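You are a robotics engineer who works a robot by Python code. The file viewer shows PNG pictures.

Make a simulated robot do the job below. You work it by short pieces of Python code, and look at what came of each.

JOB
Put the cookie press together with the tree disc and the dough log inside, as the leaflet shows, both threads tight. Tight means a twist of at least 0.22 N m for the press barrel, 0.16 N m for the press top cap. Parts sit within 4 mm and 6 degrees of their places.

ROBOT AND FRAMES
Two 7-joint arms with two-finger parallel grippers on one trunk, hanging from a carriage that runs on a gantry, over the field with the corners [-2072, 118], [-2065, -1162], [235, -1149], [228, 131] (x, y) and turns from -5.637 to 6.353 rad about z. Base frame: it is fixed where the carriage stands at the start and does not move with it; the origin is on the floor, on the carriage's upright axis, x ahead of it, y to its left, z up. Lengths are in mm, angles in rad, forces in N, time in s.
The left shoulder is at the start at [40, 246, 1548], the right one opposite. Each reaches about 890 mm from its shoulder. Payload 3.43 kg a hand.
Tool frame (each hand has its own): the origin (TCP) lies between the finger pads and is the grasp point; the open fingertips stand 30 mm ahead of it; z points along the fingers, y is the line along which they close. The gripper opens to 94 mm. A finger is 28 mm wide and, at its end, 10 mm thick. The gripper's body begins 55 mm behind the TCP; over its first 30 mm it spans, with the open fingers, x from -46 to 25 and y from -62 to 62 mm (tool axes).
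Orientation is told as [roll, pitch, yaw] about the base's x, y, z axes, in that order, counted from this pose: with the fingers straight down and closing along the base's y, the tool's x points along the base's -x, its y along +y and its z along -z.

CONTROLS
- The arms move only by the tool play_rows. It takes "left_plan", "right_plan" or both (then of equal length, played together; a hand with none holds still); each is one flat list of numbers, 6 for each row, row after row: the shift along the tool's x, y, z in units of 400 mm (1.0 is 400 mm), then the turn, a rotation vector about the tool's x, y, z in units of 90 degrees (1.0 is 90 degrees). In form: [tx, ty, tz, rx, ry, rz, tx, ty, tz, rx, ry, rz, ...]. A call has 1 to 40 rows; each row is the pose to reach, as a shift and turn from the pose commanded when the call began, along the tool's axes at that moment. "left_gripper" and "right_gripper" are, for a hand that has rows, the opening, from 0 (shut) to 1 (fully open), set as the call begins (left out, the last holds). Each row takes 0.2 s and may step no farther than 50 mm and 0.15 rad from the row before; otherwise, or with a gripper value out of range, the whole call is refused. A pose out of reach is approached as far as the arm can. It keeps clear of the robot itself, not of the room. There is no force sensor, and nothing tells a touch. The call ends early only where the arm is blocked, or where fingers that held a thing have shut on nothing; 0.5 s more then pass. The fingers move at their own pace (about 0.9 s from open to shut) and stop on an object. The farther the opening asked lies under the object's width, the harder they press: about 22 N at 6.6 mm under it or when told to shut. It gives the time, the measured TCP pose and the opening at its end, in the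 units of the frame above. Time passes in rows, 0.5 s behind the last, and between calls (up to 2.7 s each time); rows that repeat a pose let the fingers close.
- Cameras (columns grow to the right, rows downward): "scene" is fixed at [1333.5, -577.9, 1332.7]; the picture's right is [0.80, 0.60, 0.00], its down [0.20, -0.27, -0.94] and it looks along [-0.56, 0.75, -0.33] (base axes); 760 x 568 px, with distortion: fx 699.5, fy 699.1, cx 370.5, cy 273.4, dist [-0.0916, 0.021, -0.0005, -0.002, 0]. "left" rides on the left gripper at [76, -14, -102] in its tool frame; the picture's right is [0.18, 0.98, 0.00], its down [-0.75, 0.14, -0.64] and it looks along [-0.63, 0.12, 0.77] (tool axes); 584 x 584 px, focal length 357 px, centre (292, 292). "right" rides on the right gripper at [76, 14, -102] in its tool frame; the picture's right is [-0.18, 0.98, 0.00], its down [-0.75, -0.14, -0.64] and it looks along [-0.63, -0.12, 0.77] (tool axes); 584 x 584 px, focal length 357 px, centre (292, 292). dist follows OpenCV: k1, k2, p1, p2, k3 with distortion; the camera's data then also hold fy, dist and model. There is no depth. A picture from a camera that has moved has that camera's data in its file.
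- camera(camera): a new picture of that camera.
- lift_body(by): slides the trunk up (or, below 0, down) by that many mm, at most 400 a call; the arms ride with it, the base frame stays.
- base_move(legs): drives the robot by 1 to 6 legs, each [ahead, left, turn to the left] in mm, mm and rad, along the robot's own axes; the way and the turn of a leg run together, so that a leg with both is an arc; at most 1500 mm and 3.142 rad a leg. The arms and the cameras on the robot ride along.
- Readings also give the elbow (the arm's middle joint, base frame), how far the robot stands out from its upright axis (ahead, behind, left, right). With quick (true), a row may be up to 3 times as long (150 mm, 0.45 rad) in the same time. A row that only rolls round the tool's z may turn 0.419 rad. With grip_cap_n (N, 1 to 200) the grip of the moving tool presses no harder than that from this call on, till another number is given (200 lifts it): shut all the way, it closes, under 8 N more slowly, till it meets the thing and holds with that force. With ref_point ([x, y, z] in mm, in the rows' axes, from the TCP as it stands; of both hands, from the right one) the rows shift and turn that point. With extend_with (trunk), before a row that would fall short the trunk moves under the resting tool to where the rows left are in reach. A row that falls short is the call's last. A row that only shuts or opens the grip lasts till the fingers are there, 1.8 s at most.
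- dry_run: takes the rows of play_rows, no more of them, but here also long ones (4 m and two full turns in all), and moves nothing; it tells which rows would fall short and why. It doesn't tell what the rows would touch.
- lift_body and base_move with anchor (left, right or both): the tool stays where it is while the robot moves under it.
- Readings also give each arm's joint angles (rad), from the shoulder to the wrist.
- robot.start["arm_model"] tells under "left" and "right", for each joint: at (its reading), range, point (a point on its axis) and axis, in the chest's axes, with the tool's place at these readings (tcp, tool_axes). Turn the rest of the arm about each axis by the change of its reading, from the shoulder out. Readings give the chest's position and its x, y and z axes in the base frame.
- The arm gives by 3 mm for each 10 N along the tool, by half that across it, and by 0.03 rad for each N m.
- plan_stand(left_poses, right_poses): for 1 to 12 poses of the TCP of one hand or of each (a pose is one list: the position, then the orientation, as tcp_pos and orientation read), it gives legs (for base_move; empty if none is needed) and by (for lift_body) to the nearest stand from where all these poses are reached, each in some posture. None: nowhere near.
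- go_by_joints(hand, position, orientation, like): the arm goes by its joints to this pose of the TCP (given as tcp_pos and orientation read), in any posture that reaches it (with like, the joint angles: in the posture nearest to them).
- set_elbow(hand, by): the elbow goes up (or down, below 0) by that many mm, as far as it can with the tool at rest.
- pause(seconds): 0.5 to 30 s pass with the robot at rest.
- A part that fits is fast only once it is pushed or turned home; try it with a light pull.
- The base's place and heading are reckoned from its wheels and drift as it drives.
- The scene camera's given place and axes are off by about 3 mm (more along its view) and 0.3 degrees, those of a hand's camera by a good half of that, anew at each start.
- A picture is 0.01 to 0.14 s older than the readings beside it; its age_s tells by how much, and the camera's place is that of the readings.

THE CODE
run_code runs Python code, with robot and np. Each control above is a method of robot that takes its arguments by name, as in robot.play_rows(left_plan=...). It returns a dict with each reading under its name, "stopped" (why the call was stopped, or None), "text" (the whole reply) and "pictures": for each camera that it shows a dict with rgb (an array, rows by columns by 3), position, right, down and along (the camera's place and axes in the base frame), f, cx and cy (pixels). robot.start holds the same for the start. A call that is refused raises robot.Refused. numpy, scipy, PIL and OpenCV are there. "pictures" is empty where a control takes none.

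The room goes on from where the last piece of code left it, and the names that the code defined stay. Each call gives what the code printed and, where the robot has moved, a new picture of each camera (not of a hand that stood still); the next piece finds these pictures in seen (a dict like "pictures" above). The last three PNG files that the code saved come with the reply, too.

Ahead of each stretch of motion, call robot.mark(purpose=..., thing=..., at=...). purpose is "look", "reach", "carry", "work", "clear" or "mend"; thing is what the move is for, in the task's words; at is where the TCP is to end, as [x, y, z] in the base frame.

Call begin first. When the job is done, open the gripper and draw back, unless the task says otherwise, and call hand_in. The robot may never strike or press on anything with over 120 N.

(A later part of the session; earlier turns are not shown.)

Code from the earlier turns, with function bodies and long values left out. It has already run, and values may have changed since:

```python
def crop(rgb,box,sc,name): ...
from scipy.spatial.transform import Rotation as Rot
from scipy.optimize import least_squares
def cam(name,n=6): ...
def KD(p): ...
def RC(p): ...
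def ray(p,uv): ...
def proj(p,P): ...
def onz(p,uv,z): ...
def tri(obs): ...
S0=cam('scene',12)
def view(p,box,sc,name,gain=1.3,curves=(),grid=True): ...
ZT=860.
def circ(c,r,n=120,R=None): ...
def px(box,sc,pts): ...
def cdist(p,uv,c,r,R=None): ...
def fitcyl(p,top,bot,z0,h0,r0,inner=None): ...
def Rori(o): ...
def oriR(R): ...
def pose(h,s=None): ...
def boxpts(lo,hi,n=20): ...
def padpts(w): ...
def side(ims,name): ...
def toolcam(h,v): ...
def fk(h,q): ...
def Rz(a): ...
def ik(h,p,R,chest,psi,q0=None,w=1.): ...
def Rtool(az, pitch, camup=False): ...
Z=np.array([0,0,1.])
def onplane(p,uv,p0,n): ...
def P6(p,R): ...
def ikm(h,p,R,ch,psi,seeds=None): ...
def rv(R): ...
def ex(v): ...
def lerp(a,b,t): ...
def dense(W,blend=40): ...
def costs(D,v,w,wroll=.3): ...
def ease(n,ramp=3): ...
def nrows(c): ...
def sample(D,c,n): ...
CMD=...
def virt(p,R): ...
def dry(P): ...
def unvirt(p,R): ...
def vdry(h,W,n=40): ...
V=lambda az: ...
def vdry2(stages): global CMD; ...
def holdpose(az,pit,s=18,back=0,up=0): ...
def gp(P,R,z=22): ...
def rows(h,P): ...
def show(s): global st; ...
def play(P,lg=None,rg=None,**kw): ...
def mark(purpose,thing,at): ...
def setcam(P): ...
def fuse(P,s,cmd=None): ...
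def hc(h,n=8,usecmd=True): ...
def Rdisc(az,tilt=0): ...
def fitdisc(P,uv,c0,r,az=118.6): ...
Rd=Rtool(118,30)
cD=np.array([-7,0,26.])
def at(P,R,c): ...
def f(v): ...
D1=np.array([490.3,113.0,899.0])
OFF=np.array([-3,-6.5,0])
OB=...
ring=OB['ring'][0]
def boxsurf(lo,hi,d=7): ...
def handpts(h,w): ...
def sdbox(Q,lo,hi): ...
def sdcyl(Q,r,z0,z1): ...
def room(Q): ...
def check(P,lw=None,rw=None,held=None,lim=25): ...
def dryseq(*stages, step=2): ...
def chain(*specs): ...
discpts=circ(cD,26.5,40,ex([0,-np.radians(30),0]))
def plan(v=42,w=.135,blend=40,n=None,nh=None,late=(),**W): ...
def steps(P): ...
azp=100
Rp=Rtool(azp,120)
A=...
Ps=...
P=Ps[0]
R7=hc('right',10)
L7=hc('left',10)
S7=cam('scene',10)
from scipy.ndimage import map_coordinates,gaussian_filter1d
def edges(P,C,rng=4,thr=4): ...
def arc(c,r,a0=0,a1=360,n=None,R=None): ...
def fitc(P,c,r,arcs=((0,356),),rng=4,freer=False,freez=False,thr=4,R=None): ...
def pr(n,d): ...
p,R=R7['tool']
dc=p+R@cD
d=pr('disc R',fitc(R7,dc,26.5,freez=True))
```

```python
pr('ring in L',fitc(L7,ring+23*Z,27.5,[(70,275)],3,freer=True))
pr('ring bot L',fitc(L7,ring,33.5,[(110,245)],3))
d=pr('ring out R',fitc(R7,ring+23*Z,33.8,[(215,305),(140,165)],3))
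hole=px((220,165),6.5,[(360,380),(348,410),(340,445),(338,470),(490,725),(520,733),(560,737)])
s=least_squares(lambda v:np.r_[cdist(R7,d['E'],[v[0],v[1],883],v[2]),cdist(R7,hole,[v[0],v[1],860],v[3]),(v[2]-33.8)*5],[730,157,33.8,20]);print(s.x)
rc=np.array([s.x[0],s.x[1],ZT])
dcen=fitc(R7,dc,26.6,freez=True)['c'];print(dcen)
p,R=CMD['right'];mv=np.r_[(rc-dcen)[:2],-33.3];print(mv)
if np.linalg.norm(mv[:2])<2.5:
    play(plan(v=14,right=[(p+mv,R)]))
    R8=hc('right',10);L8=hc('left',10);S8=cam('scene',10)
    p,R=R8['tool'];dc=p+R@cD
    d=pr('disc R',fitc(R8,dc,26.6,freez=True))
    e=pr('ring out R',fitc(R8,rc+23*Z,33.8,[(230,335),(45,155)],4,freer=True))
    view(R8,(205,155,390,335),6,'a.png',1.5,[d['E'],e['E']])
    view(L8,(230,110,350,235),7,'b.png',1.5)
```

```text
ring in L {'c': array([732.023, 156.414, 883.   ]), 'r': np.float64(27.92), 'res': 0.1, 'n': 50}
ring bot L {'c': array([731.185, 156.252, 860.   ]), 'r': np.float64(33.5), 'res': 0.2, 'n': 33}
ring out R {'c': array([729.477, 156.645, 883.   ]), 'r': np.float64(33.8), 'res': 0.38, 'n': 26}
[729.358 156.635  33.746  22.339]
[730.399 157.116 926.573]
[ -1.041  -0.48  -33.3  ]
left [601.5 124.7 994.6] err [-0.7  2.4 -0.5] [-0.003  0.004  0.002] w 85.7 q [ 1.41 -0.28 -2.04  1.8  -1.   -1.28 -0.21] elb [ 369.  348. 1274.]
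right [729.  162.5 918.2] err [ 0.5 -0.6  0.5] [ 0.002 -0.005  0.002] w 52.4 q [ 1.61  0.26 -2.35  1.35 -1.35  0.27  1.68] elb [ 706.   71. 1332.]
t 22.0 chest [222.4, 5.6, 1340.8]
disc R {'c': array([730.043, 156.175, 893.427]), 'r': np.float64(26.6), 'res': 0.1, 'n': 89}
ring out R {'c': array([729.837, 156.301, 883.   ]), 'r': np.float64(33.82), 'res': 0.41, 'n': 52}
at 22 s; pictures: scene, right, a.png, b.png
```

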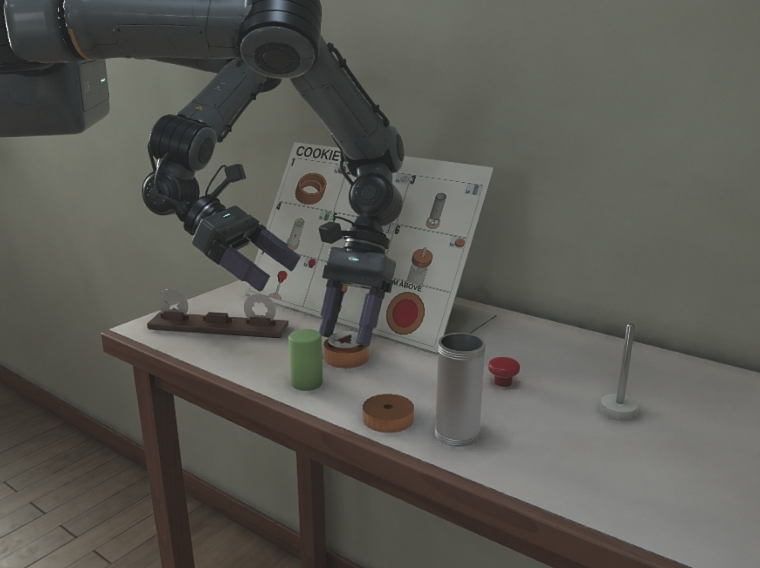

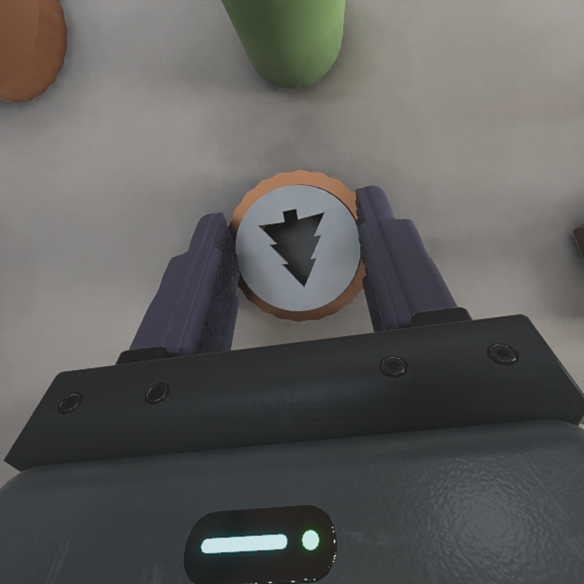

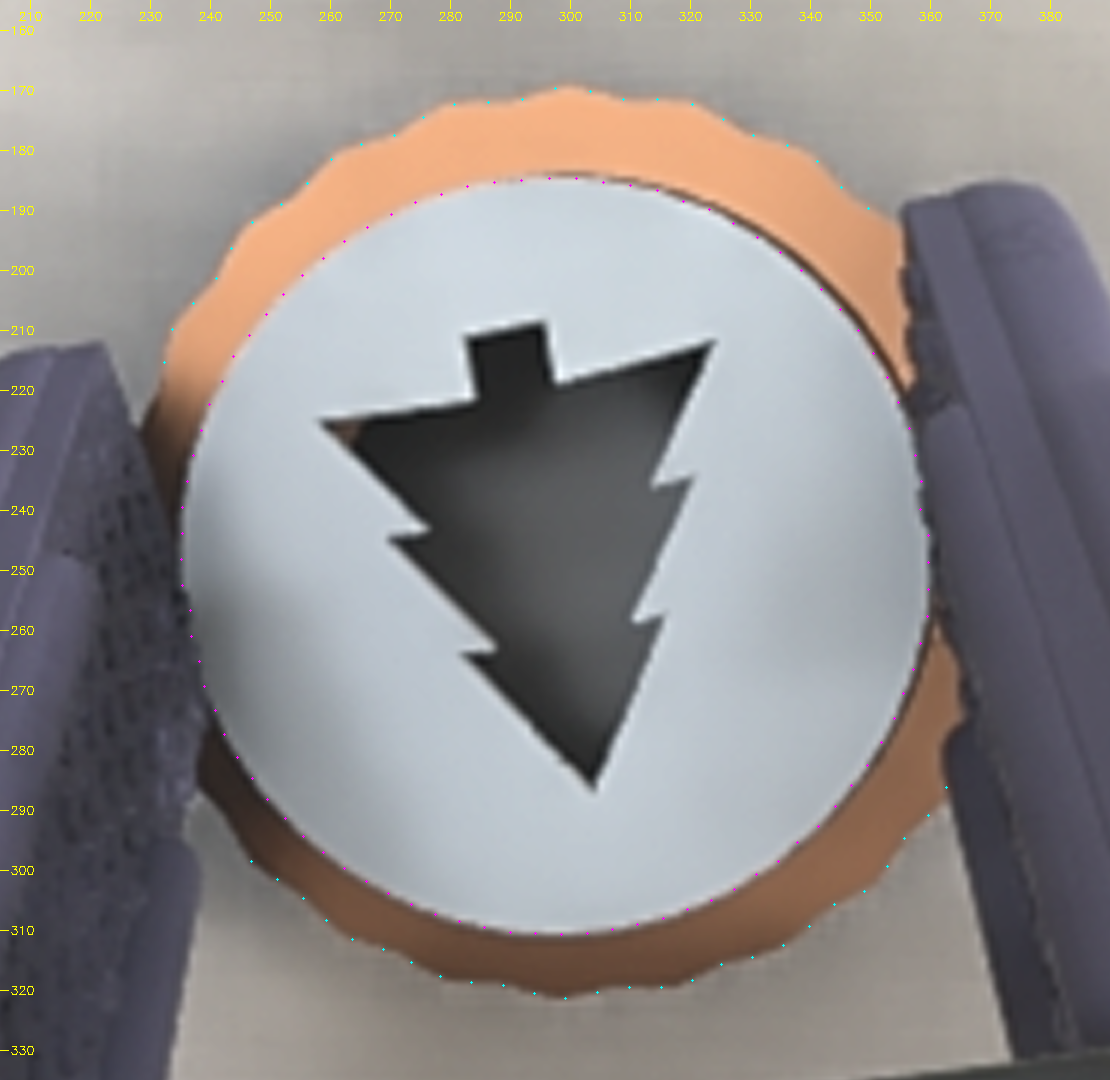

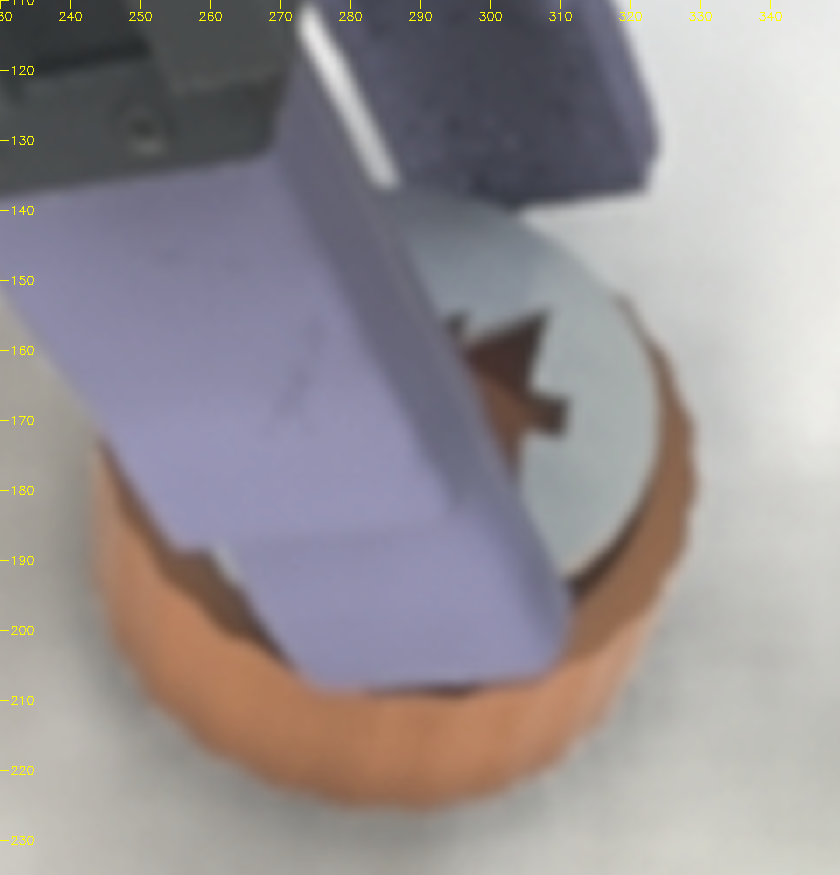

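```python
mark('clear','tree disc',CMD['right'][0])
play({'right':[CMD['right']]},rg=72)
R9=hc('right',10);L9=hc('left',10);S9=cam('scene',10)
view(R9,(205,155,390,335),6,'a.png',1.5)
view(L9,(230,110,350,235),7,'b.png',1.5)
view(S9,(305,300,390,375),11,'c.png',1.5)
```

```text
left [601.6 124.7 994.7] err [-0.6  2.4 -0.4] [-0.003  0.004  0.002] w 85.7 q [ 1.41 -0.28 -2.04  1.8  -1.   -1.28 -0.21] elb [ 370.  348. 1276.]
right [729.  162.7 918.1] err [ 0.5 -0.4  0.4] [-0.003  0.     0.003] w 72.6 q [ 1.61  0.26 -2.35  1.34 -1.36  0.28  1.67] elb [ 704.   72. 1332.]
t 23.0 chest [222.4, 5.6, 1340.7]
at 23 s; pictures: scene, right, a.png, b.png, c.png
```

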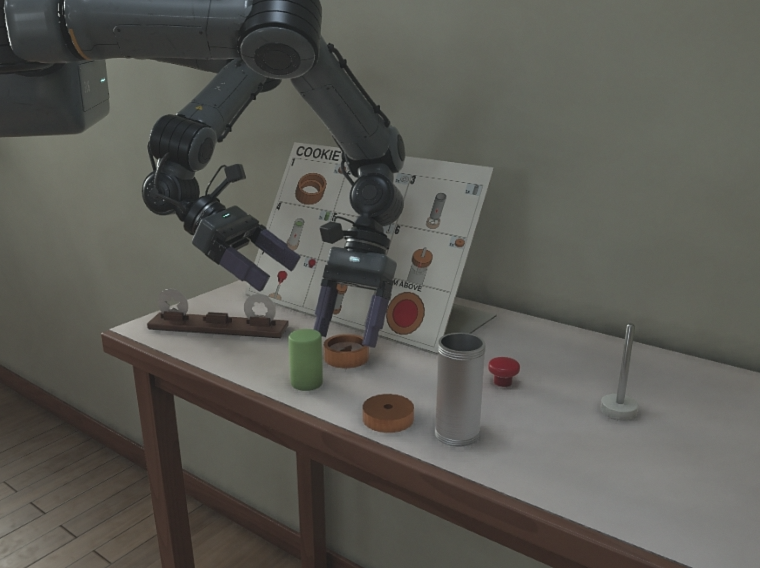

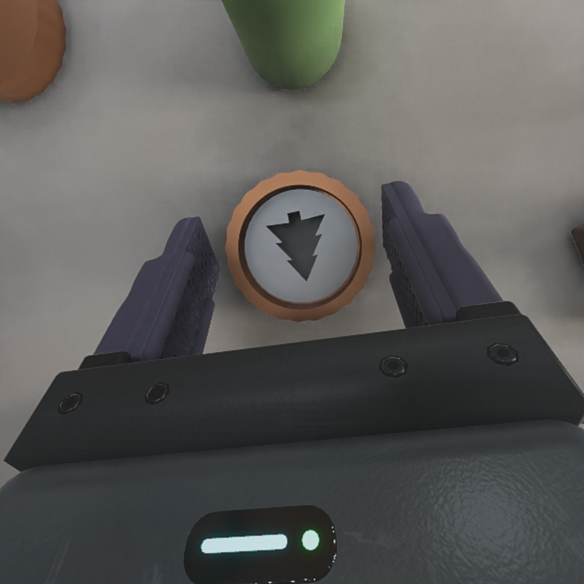

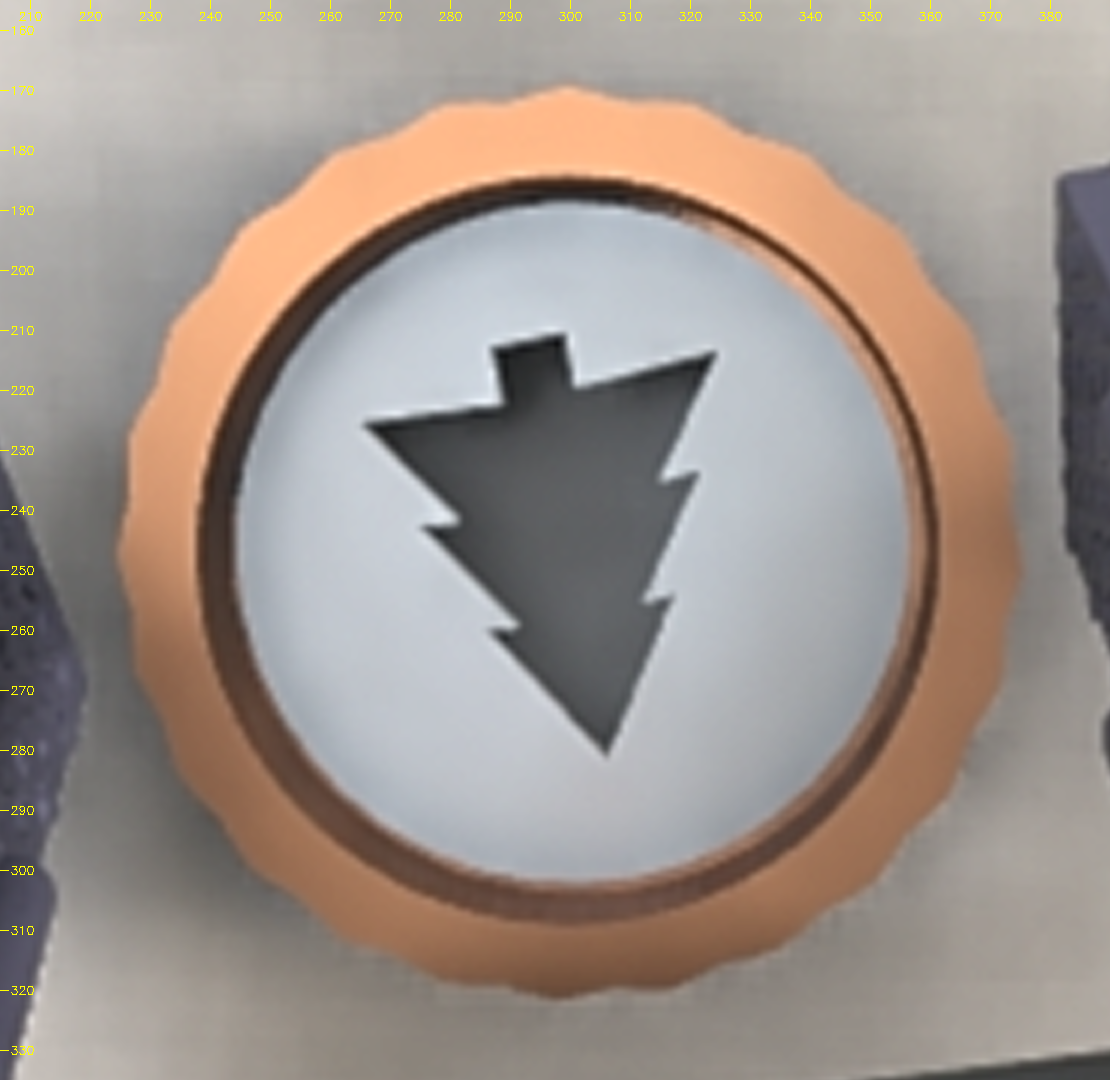

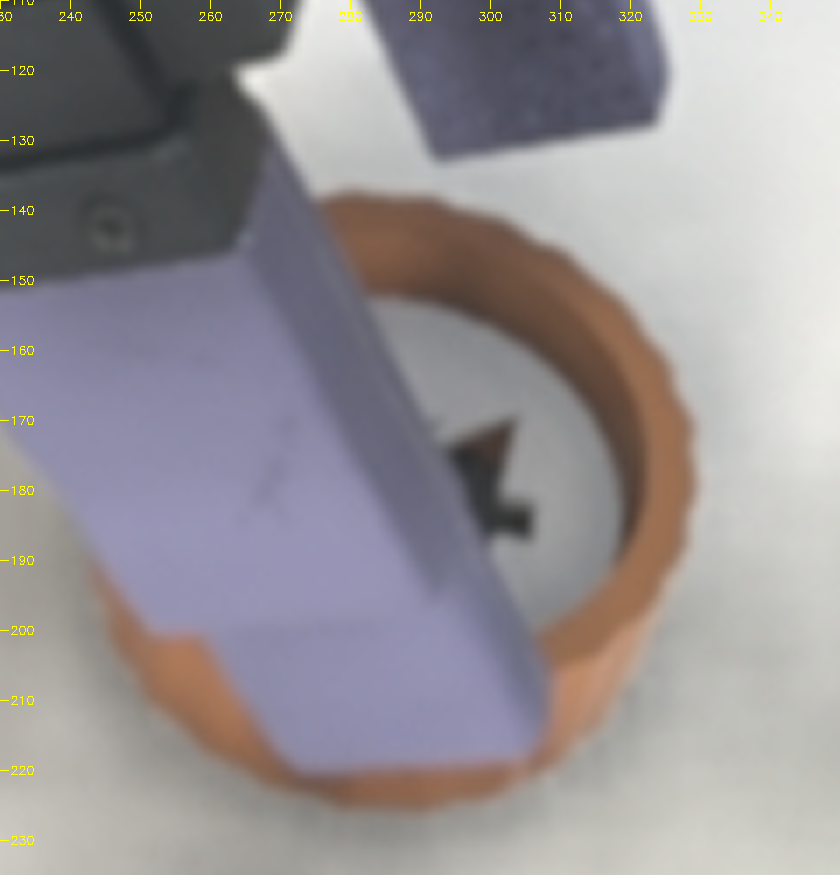

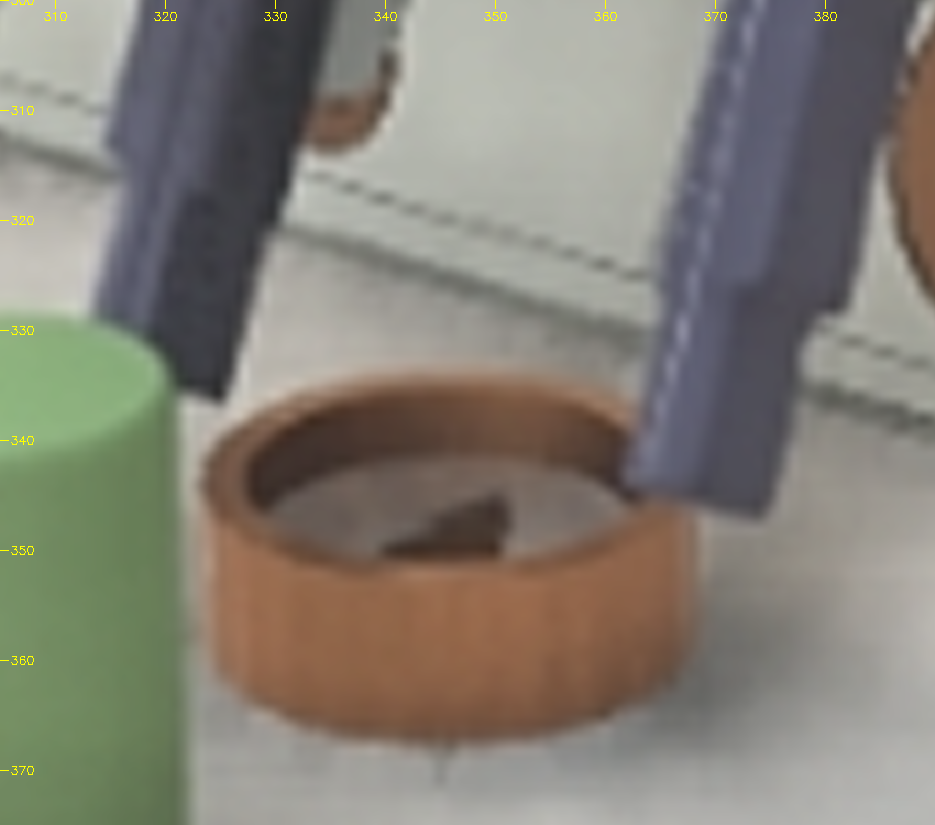

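```python
ri=pr('ring inner',fitc(R9,[729.8,156.3,883],28,rng=2,freer=True))
pr('ring outer',fitc(R9,[729.8,156.3,883],33.8,rng=3,freer=True))
pr('disc',fitc(R9,[730,156,875],26.6,rng=2,freez=True))
pr('disc L',fitc(L9,[732,156,875],26.6,[(-130,0)],rng=3))
pr('ring L',fitc(L9,[732,156.3,883],33.8,[(-130,0)],rng=3))
print('trunk',tri([(R9,px((205,155),6,(565,333))),(L9,px((230,110),7,(533,540)))]))
capL=pr('cap L',fitc(L7,OB['cap'][0]+18*Z,32.3,[(-110,90)],rng=4));doL=pr('dough L',fitc(L7,OB['dough'][0]+72*Z,22.3,[(-110,70)],rng=4))
print('cap hole R',onz(R7,(32.5,46),878),'L',onz(L7,(442,99.5),878),tri([(R7,(32.5,46)),(L7,(442,99.5))]))
pr('dough R',fitc(R7,OB['dough'][0]+1*Z,22.3,[(30,150)],rng=5))
pr('barrel L',fitc(L7,OB['barrel'][0]+0*Z,27,[(100,250)],rng=5))
view(L7,(350,0,510,260),4,'a.png',1.3,[circ(OB['barrel'][0],27.5),circ(OB['cap'][0]+18*Z,32.3),circ(OB['dough'][0]+73*Z,22.5)])
CH=np.array([222.8,5.9,1341]);PSI=.826
def elbows(h,p,R):
    S=CH+Rz(PSI)@[40,246.2*(1 if h=='left' else -1),0];W=p-190*R[:,2];d=np.linalg.norm(W-S);u=(W-S)/d
    a=(340.2**2-362.4**2+d*d)/2/d;r=np.sqrt(340.2**2-a*a);dn=-Z+u*u[2];dn/=np.linalg.norm(dn);o=np.cross(u,dn)*(1 if h=='left' else -1)
    return [(k,(S+a*u+r*(np.cos(np.radians(k))*dn+np.sin(np.radians(k))*o)),W) for k in range(40,140,15)]
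for az in(15,20):
  for k,E,W in elbows('left',*holdpose(az,30)):
    print(az,k,E.round(),round(room(np.linspace(E,W,20))['leaflet']))
```

```text
ring inner {'c': array([730.123, 156.579, 883.   ]), 'r': np.float64(28.01), 'res': 0.1, 'n': 89}
ring outer {'c': array([730.157, 156.5  , 883.   ]), 'r': np.float64(33.77), 'res': 0.44, 'n': 89}
disc {'c': array([730.263, 156.358, 875.573]), 'r': np.float64(26.6), 'res': 0.1, 'n': 84}
disc L {'c': array([731.59 , 156.211, 875.   ]), 'r': np.float64(26.6), 'res': 0.1, 'n': 29}
ring L {'c': array([732.105, 156.638, 883.   ]), 'r': np.float64(33.8), 'res': 0.18, 'n': 32}
trunk (array([730.739, 139.196, 876.619]), [array([-0.1, -0.7]), array([-0.4, -0.1])])
cap L {'c': array([882.612,  52.335, 878.   ]), 'r': np.float64(32.3), 'res': 0.11, 'n': 50}
dough L {'c': array([739.018,  59.332, 932.   ]), 'r': np.float64(22.3), 'res': 0.11, 'n': 45}
cap hole R [880.268  53.736 878.   ] L [882.407  52.326 878.   ] (array([879.637,  53.547, 879.413]), [array([-1.1, -1.7]), array([-0.9,  0.2])])
dough R {'c': array([736.119,  60.27 , 861.   ]), 'r': np.float64(22.3), 'res': 0.2, 'n': 30}
barrel L {'c': array([973.938,  74.253, 860.   ]), 'r': np.float64(27.0), 'res': 0.3, 'n': 37}
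15 40 [ 246.  283. 1062.] 122
15 55 [ 271.  310. 1089.] 111
15 70 [ 298.  326. 1122.] 104
15 85 [ 325.  331. 1158.] 104
15 100 [ 351.  324. 1195.] 114
15 115 [ 374.  305. 1231.] 138
15 130 [ 391.  277. 1262.] 172
20 40 [ 254.  273. 1065.] 130
20 55 [ 279.  298. 1091.] 118
20 70 [ 305.  313. 1123.] 112
20 85 [ 332.  317. 1158.] 113
20 100 [ 356.  310. 1194.] 123
20 115 [ 377.  292. 1229.] 148
20 130 [ 393.  264. 1259.] 183
at 23 s; pictures: a.png
```

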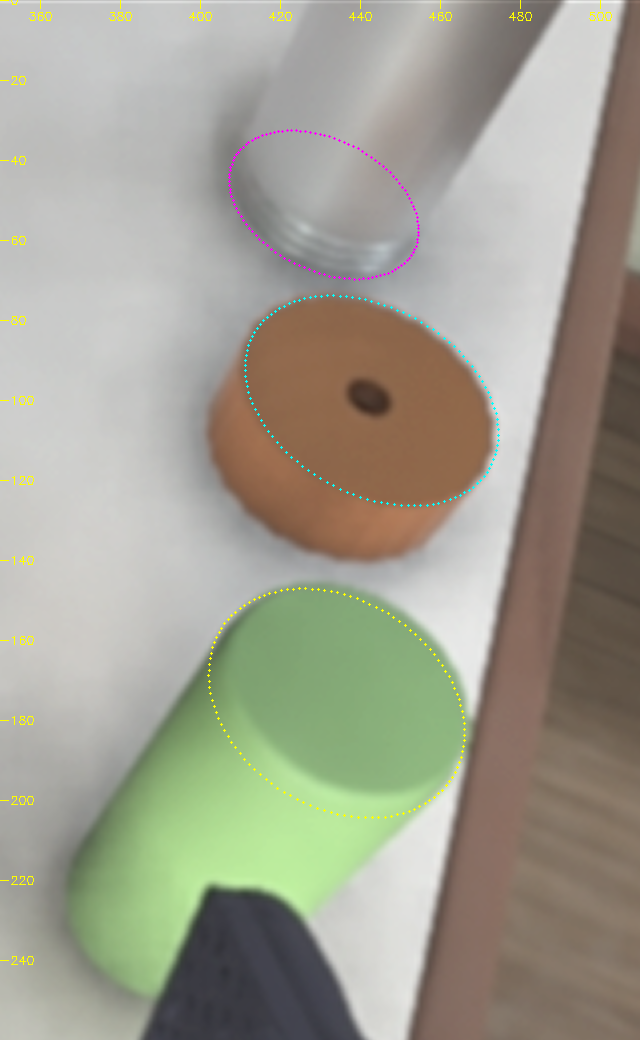

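```python
CMD['left']=(CMD['left'][0]+[-.4,1.8,-.4],ex([-.001,.002,.001])@CMD['left'][1])
ring=np.array([730.2,156.5,ZT]);OB['ring'][0]=ring
a=np.array([733.7,163.2,882.8])-S0['position'];b=ring+23.6*Z-S0['position']
SROT=Rot.align_vectors([b/np.linalg.norm(b)],[a/np.linalg.norm(a)])[0].as_matrix()
SRAW=(S0['position'].copy(),RC(S0))
def sfix(P):
    M=SRAW[1]@SROT.T;P.update(right=M[0],down=M[1],along=M[2]);return P
def sc(n=12): return sfix(cam('scene',n))
for k in OB:
    if k!='ring':
        d=SROT@(OB[k][0]-OFF-SRAW[0]);OB[k][0]=SRAW[0]+d*(ZT+.8-SRAW[0][2])/d[2]-.8*Z;print(k,OB[k][0])
for P in(S0,S9):sfix(P)
AZL,PL=17,28
B=OB['barrel'][0]
def spin(c,z,a0,a1,stepd=45):
    return [(np.r_[c[:2],z],V(a)) for a in np.linspace(a0,a1,int(abs(a1-a0)/stepd)+2)[1:]]
A=dict(nh={'left':13},late=('left',),blend={'right':60,'left':40},right=[(CMD['right'][0]+[15,-10,90],Rtool(110,110)),([880,95,1065],V(165)),(B+180*Z,V(210))],left=[holdpose(AZL,PL,back=25,up=55),holdpose(AZL,PL)])
Ps=chain(A,dict(right=[(B+125*Z,V(210))]),dict(right=[(B+200*Z,V(210)),(ring+[90,0,200],V(290)),(ring+165*Z,V(340))]),dict(right=[(ring+143*Z,V(340))]),dict(w=.3,right=spin(ring,1001,340,30)))
check(Ps[0],lim=40);print(dry(Ps[0]));dryseq(*Ps);steps(Ps[0])
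```

```text
dough [735.278  61.316 860.   ]
cap [882.832  52.279 860.   ]
barrel [971.311  73.953 860.   ]
knob [957.196 224.65  860.   ]
plunger [1115.898  245.522  860.   ]
18 rows; {('left', 'table'): (3.0, 18), ('left', 'leaflet'): (39.5, 18), ('left', 'rack'): (20.1, 18), ('left', 'discs'): (10.0, 18), ('left', 'dough'): (12.0, 18), ('left', 'ring'): (8.9, 18), ('right', 'table'): (37.7, 1), ('right', 'ring'): (14.9, 1), ('right', 'barrel'): (26.5, 18)}
every row is in reach
every row is in reach
right max step 36.2 0.129
left max step 14.6 0.007
at 23 s; pictures: scene
```

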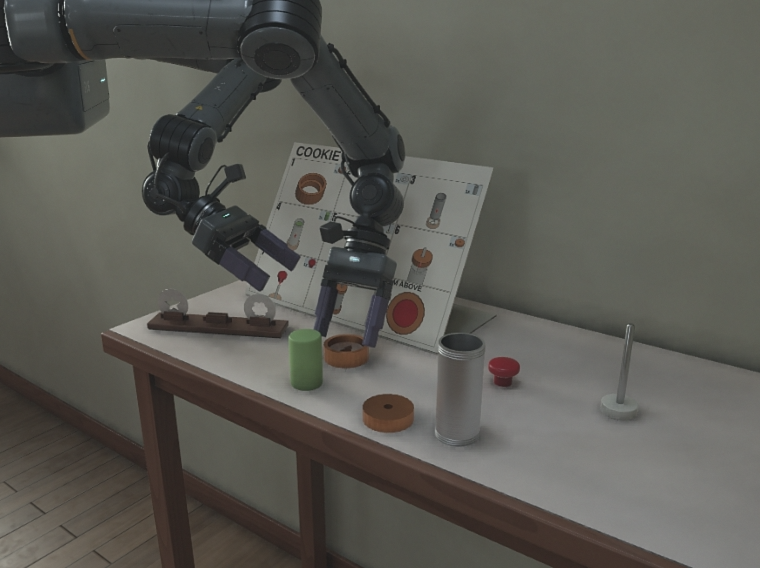

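```python
AZL,PL=17.5,29.5
A['left']=[holdpose(AZL,PL,back=25,up=55),holdpose(AZL,PL,up=.5)]
P=plan(**A);check(P,lim=25);t=dry(P);print(t)
if t.startswith('every'):
    mark('reach','press barrel',B+125*Z)
    play(P)
    R10=hc('right',10);L10=hc('left',10);S10=sc()
```

```text
18 rows; {('left', 'table'): (3.5, 18), ('left', 'rack'): (23.4, 18), ('left', 'discs'): (13.3, 18), ('left', 'dough'): (11.8, 18), ('left', 'ring'): (8.9, 18), ('right', 'ring'): (14.9, 1)}
every row is in reach
left [712.8 149.6 891.8] err [-0.2 -1.5  1.3] [ 0.003 -0.004 -0.   ] w 85.7 q [ 1.15 -0.33 -2.22  1.2  -0.06 -1.02 -1.08] elb [ 355.  315. 1196.]
right [ 971.4   74.4 1040.5] err [0.1 0.4 0.5] [ 0.002  0.001 -0.   ] w 72.6 q [ 1.85  0.85 -2.27  1.12 -1.2   0.38 -1.  ] elb [ 768. -117. 1385.]
t 27.1 chest [222.4, 5.7, 1340.9]
at 27 s; pictures: scene, right, left
```

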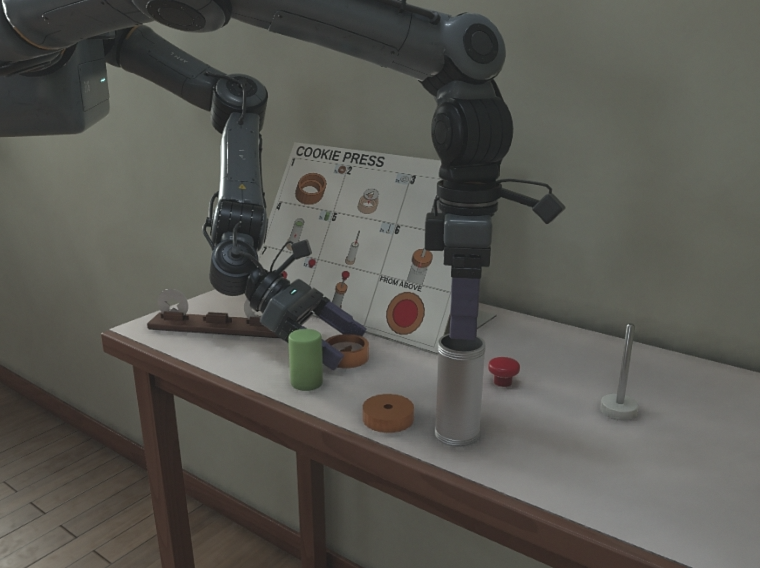

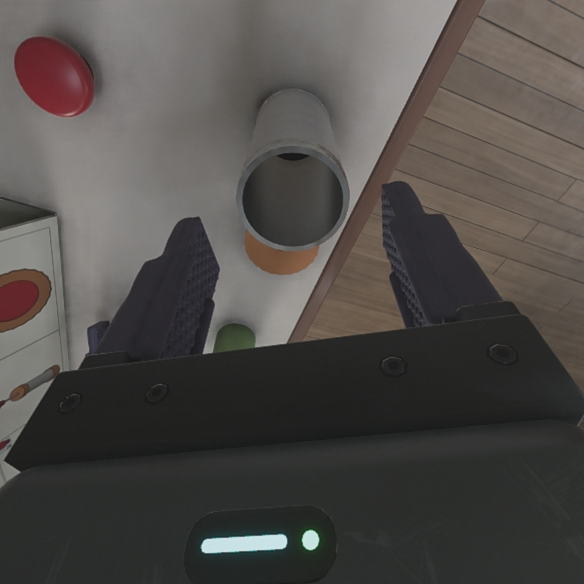

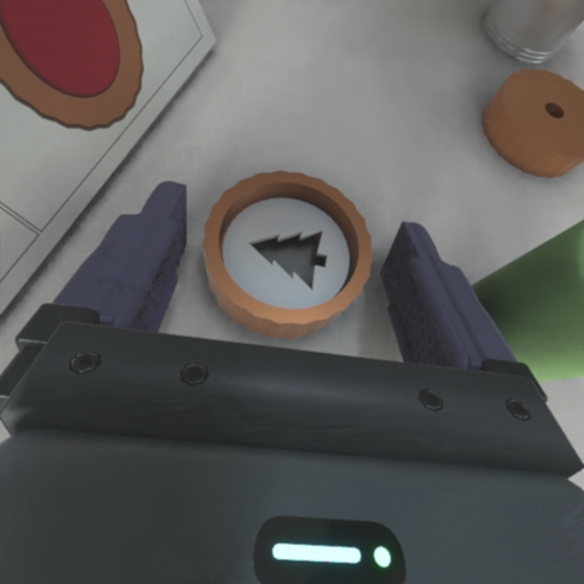

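```python
d=pr('ring L',fitc(L10,ring+23.5*Z,28,rng=4,freez=True));p,R=L10['tool'];print('in tool',R.T@(d['c']-p))
d2=pr('disc L',fitc(L10,ring+16*Z,26.6,[(-70,100)],rng=4,freez=True))
bi=pr('barrel in',fitc(R10,B+125*Z,24.2,rng=3,freer=True))
bo=pr('barrel out',fitc(R10,B+125*Z,27,[(130,290)],rng=2.5,freer=True))
bb=pr('barrel bot',fitc(R10,B,27.3,[(-45,100)],rng=4))
view(R10,(215,75,375,280),5,'a.png',1.5,[bi['E'],bo['E'],bb['E']])
view(L10,(185,155,395,350),5,'b.png',1.3,[d['E'],d2['E']])
si=pr('barrel S',fitc(S9,B+125*Z,24.2,rng=2,freer=True))
def f(v): return np.r_[cdist(R10,bi['E'],v[:3],v[3]),cdist(S9,si['E'],v[:3],v[4])]
print(least_squares(f,np.r_[B+125*Z,24,24]).x)
```

```text
ring L {'c': array([730.698, 156.626, 883.785]), 'r': np.float64(28.0), 'res': 0.11, 'n': 81}
in tool [ 2.387 -0.929 19.86 ]
disc L {'c': array([729.827, 156.374, 875.986]), 'r': np.float64(26.6), 'res': 0.09, 'n': 42}
barrel in {'c': array([971.653,  74.97 , 985.   ]), 'r': np.float64(23.94), 'res': 0.1, 'n': 89}
barrel out {'c': array([973.447,  75.06 , 985.   ]), 'r': np.float64(28.54), 'res': 0.29, 'n': 36}
barrel bot {'c': array([970.231,  74.843, 860.   ]), 'r': np.float64(27.3), 'res': 0.2, 'n': 36}
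barrel S {'c': array([971.801,  74.115, 985.   ]), 'r': np.float64(23.88), 'res': 0.11, 'n': 89}
[971.442  74.898 984.567  24.01   23.911]
at 27 s; pictures: a.png, b.png
```

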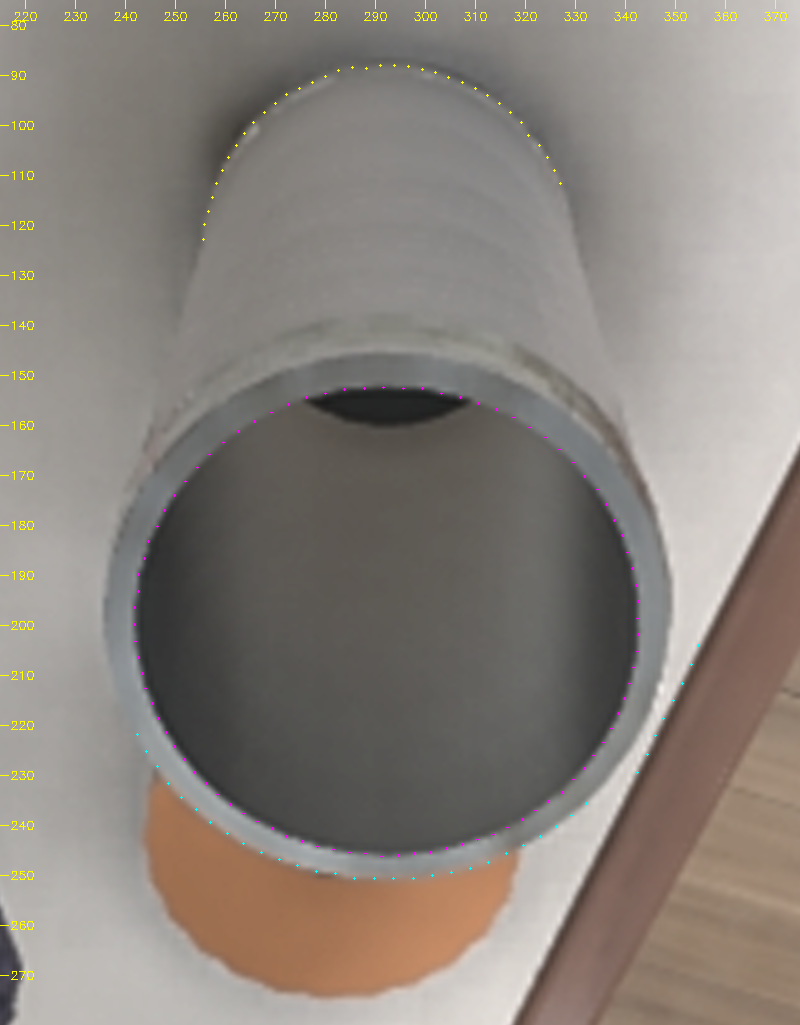

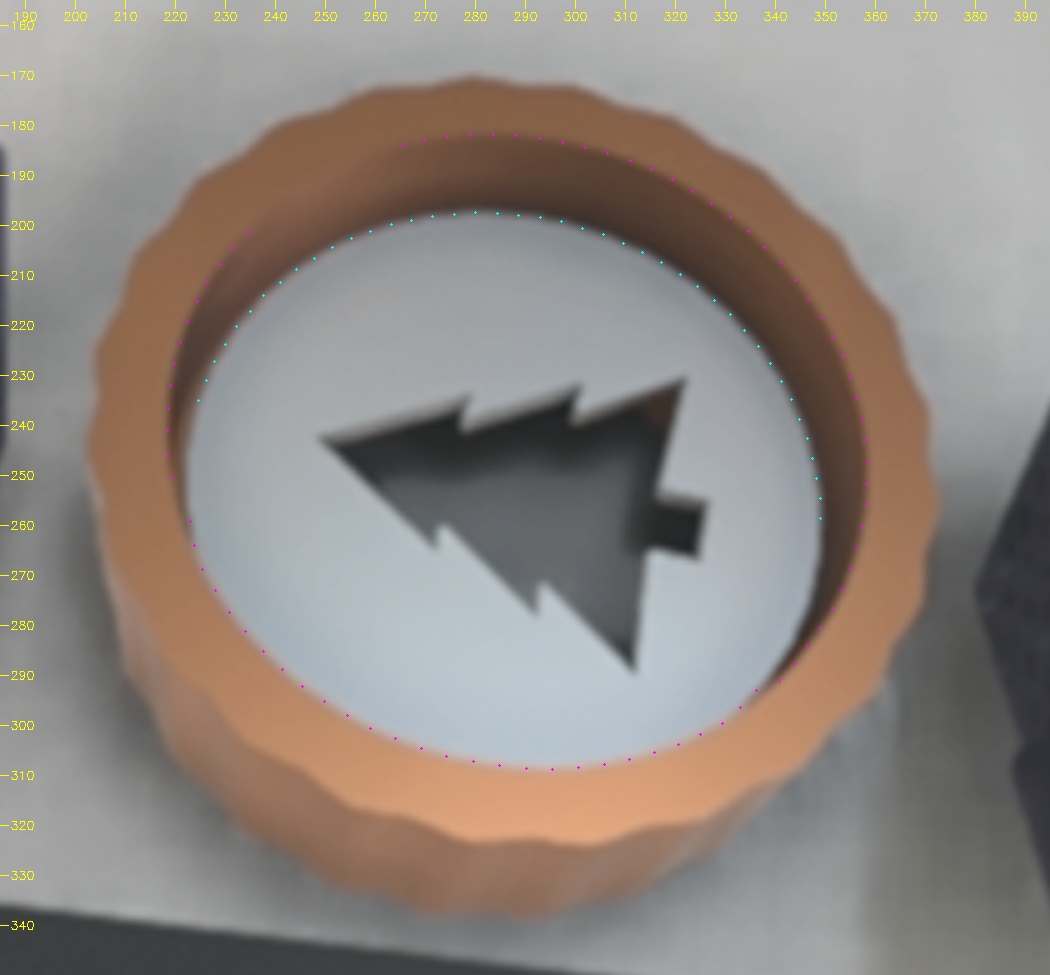

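```python
B=np.array([971.2,74.6,ZT]);OB['barrel'][0]=B
mark('reach','press barrel',B+124*Z)
pl,Rl=CMD['left']
play(plan(v=20,right=[(B+124*Z,V(210))],left=[(pl-.8*Rl[:,1]-.7*Z,Rl)]))
R11=hc('right',10);S11=sc()
play({h:[CMD[h]] for h in CMD},lg=0,rg=0,grip_cap_n=200)
R12=hc('right',10);L12=hc('left',10);S12=sc()
d=pr('ring L',fitc(L12,ring+23.5*Z,28,rng=4,freez=True))
for Q in(R11,R12):
    p,R=Q['tool']
    bi=pr('barrel in',fitc(Q,B+124.5*Z,24,[(-40,100),(160,260)],rng=4,freez=True));print(R.T@(bi['c']-p))
    bb=pr('barrel bot',fitc(Q,B,27,[(-45,100)],rng=4));print(R.T@(bb['c']-p))
view(R12,(190,85,400,360),4,'a.png',1.5,[bi['E'],bb['E']])
```

```text
left [713.  151.4 890.4] err [ 0.2 -0.5  0.6] [ 0.002 -0.005  0.001] w 85.7 q [ 1.09 -0.29 -2.17  1.2   0.05 -1.02 -1.26] elb [ 345.  322. 1177.]
right [972.6  75.5 985. ] err [1.4 0.9 1. ] [ 0.003 -0.001 -0.002] w 72.6 q [ 1.69  0.83 -2.2   1.05 -1.13  0.33 -1.  ] elb [ 771. -110. 1351.]
t 28.5 chest [222.5, 5.7, 1341.1]
left [713.1 151.2 890.4] err [ 0.3 -0.7  0.6] [ 0.004 -0.004 -0.001] w 67.6 q [ 1.09 -0.29 -2.17  1.2   0.04 -1.02 -1.26] elb [ 343.  320. 1180.]
right [971.9  74.7 984.4] err [0.7 0.1 0.4] [ 0.002  0.001 -0.002] w 53.6 q [ 1.69  0.84 -2.2   1.05 -1.13  0.33 -1.  ] elb [ 771. -110. 1351.]
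t 29.8 chest [222.4, 5.7, 1341.0]
ring L {'c': array([730.674, 157.278, 883.213]), 'r': np.float64(28.0), 'res': 0.1, 'n': 82}
barrel in {'c': array([971.797,  74.892, 984.678]), 'r': np.float64(24.0), 'res': 0.1, 'n': 57}
[-0.377  0.288  0.184]
barrel bot {'c': array([970.645,  75.204, 860.   ]), 'r': np.float64(27.0), 'res': 0.15, 'n': 36}
[ -1.383  -0.29  124.863]
barrel in {'c': array([971.864,  75.032, 984.573]), 'r': np.float64(24.0), 'res': 0.1, 'n': 58}
[ 0.36   0.045 -0.005]
barrel bot {'c': array([970.707,  75.281, 860.   ]), 'r': np.float64(27.0), 'res': 0.25, 'n': 34}
[ -0.512  -0.483 124.57 ]
at 30 s; pictures: scene, right, left, a.png
```

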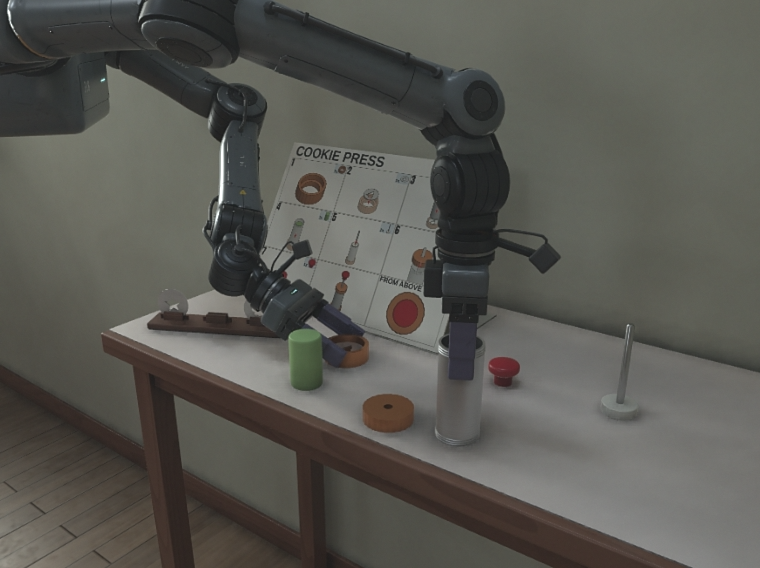

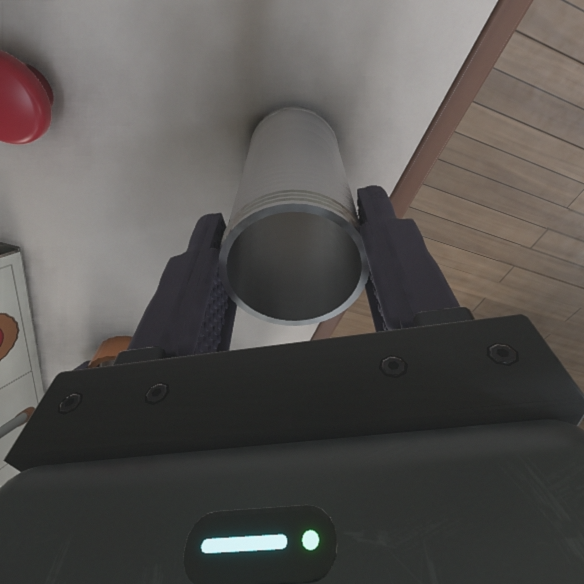

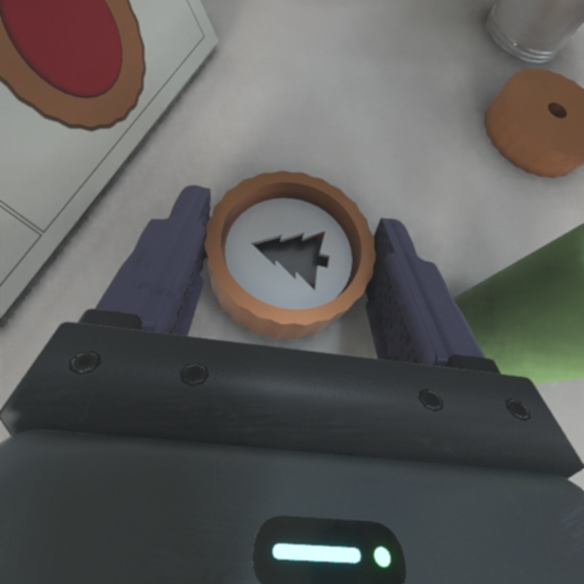

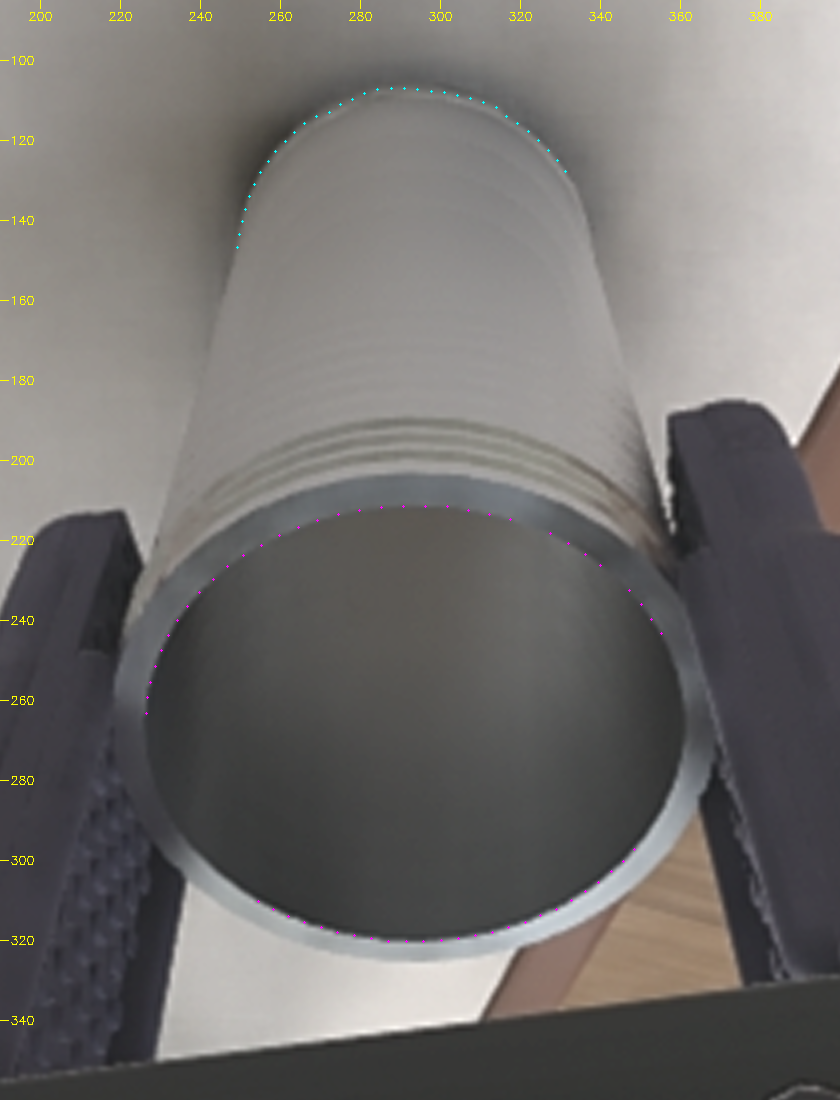

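```python
OB.pop('barrel');ring=np.array([730.3,156.8,ZT])
def cylpts(r,z0,z1,c=(0,0,0)): return np.vstack([circ(np.array(c)+[0,0,z],r,30) for z in np.linspace(z0,z1,int(abs(z1-z0)/6)+2)])
A=dict(blend=[40,60,35],right=[(B+205*Z,V(215)),(ring+[110,-10,215],V(290)),(ring+205*Z,V(350)),(ring+153*Z,V(350))])
Ps=chain(A,dict(right=[(ring+143*Z,V(350))]),dict(w=.3,right=spin(ring,1001,350,35)))
check(Ps[0],held=cylpts(27,0,124),lim=40);t=dry(Ps[0]);print(t);dryseq(*Ps);steps(Ps[0])
if t.startswith('every'):
    mark('carry','press barrel',ring+142*Z)
    play(Ps[0])
    R13=hc('right',10);L13=hc('left',10);S13=sc()
```

```text
22 rows; {('hands',): (39.1, 21), ('held', 'table'): (13.8, 1), ('held', 'ring'): (6.0, 22), ('held', 'cap'): (32.0, 1), ('held', 'left'): (6.3, 22)}
every row is in reach
every row is in reach
right max step 34.7 0.133
left [713.  151.2 890.4] err [ 0.2 -0.7  0.6] [ 0.004 -0.004 -0.001] w 67.6 q [ 1.09 -0.29 -2.17  1.21  0.04 -1.02 -1.26] elb [ 344.  322. 1174.]
right [ 730.5  157.2 1012. ] err [ 0.2  0.4 -1. ] [-0.001 -0.001  0.002] w 53.6 q [ 1.93  0.77 -2.27  1.91 -1.07  0.1  -2.64] elb [ 760.  -94. 1415.]
t 34.6 chest [222.4, 5.6, 1340.3]
at 35 s; pictures: scene, right
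```

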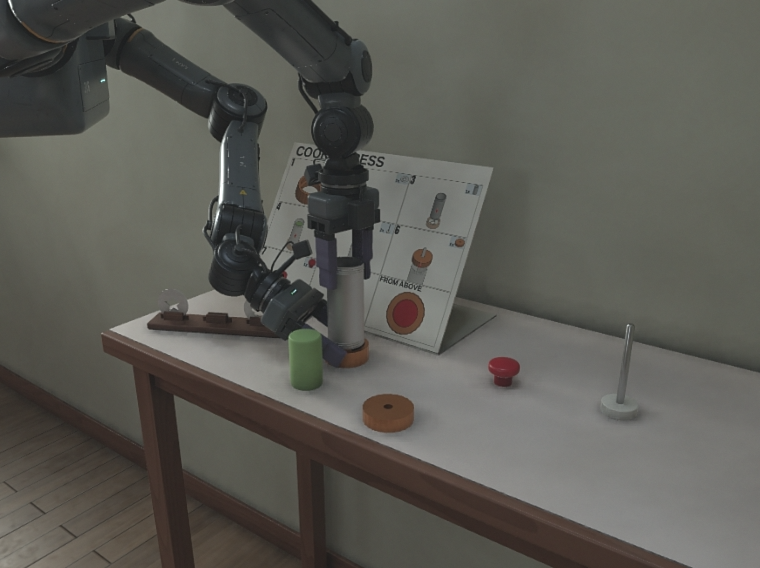

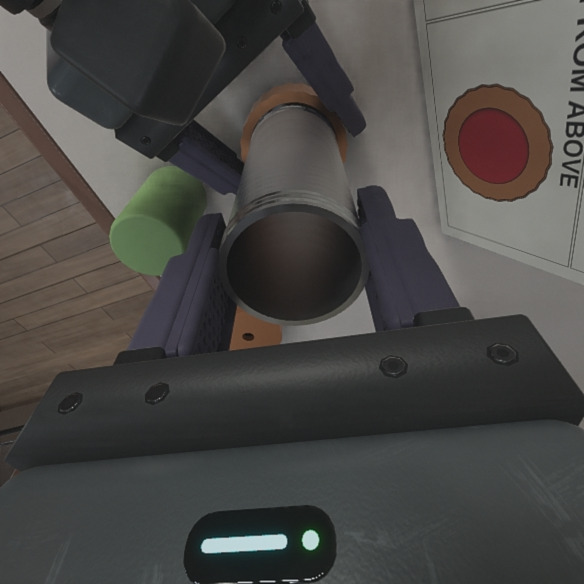

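```python
p,R=R13['tool'];bc=p+R@[0,0,124]
rL=pr('ring L',fitc(L13,ring+23.5*Z,28,[(135,250)],rng=3))
view(L13,(185,155,395,350),5,'a.png',1.5,[rL['E'],arc(np.r_[rL['c'][:2],bc[2]],27,110,280)])
rR=pr('ring R',fitc(R13,ring+23.5*Z,28,[(110,210)],rng=2))
view(R13,(225,70,365,180),8,'b.png',1.8,[rR['E'],arc(np.r_[rR['c'][:2],bc[2]],27,80,250)])
view(S13,(305,300,390,375),11,'c.png',1.5,[arc(np.r_[ring[:2],bc[2]],27,-140,40),arc(ring+23.5*Z,33.8,-140,40)])
```

```text
ring L {'c': array([730.634, 157.248, 883.5  ]), 'r': np.float64(28.0), 'res': 0.1, 'n': 28}
ring R {'c': array([730.611, 157.102, 883.5  ]), 'r': np.float64(28.0), 'res': 0.1, 'n': 22}
at 35 s; pictures: a.png, b.png, c.png
```

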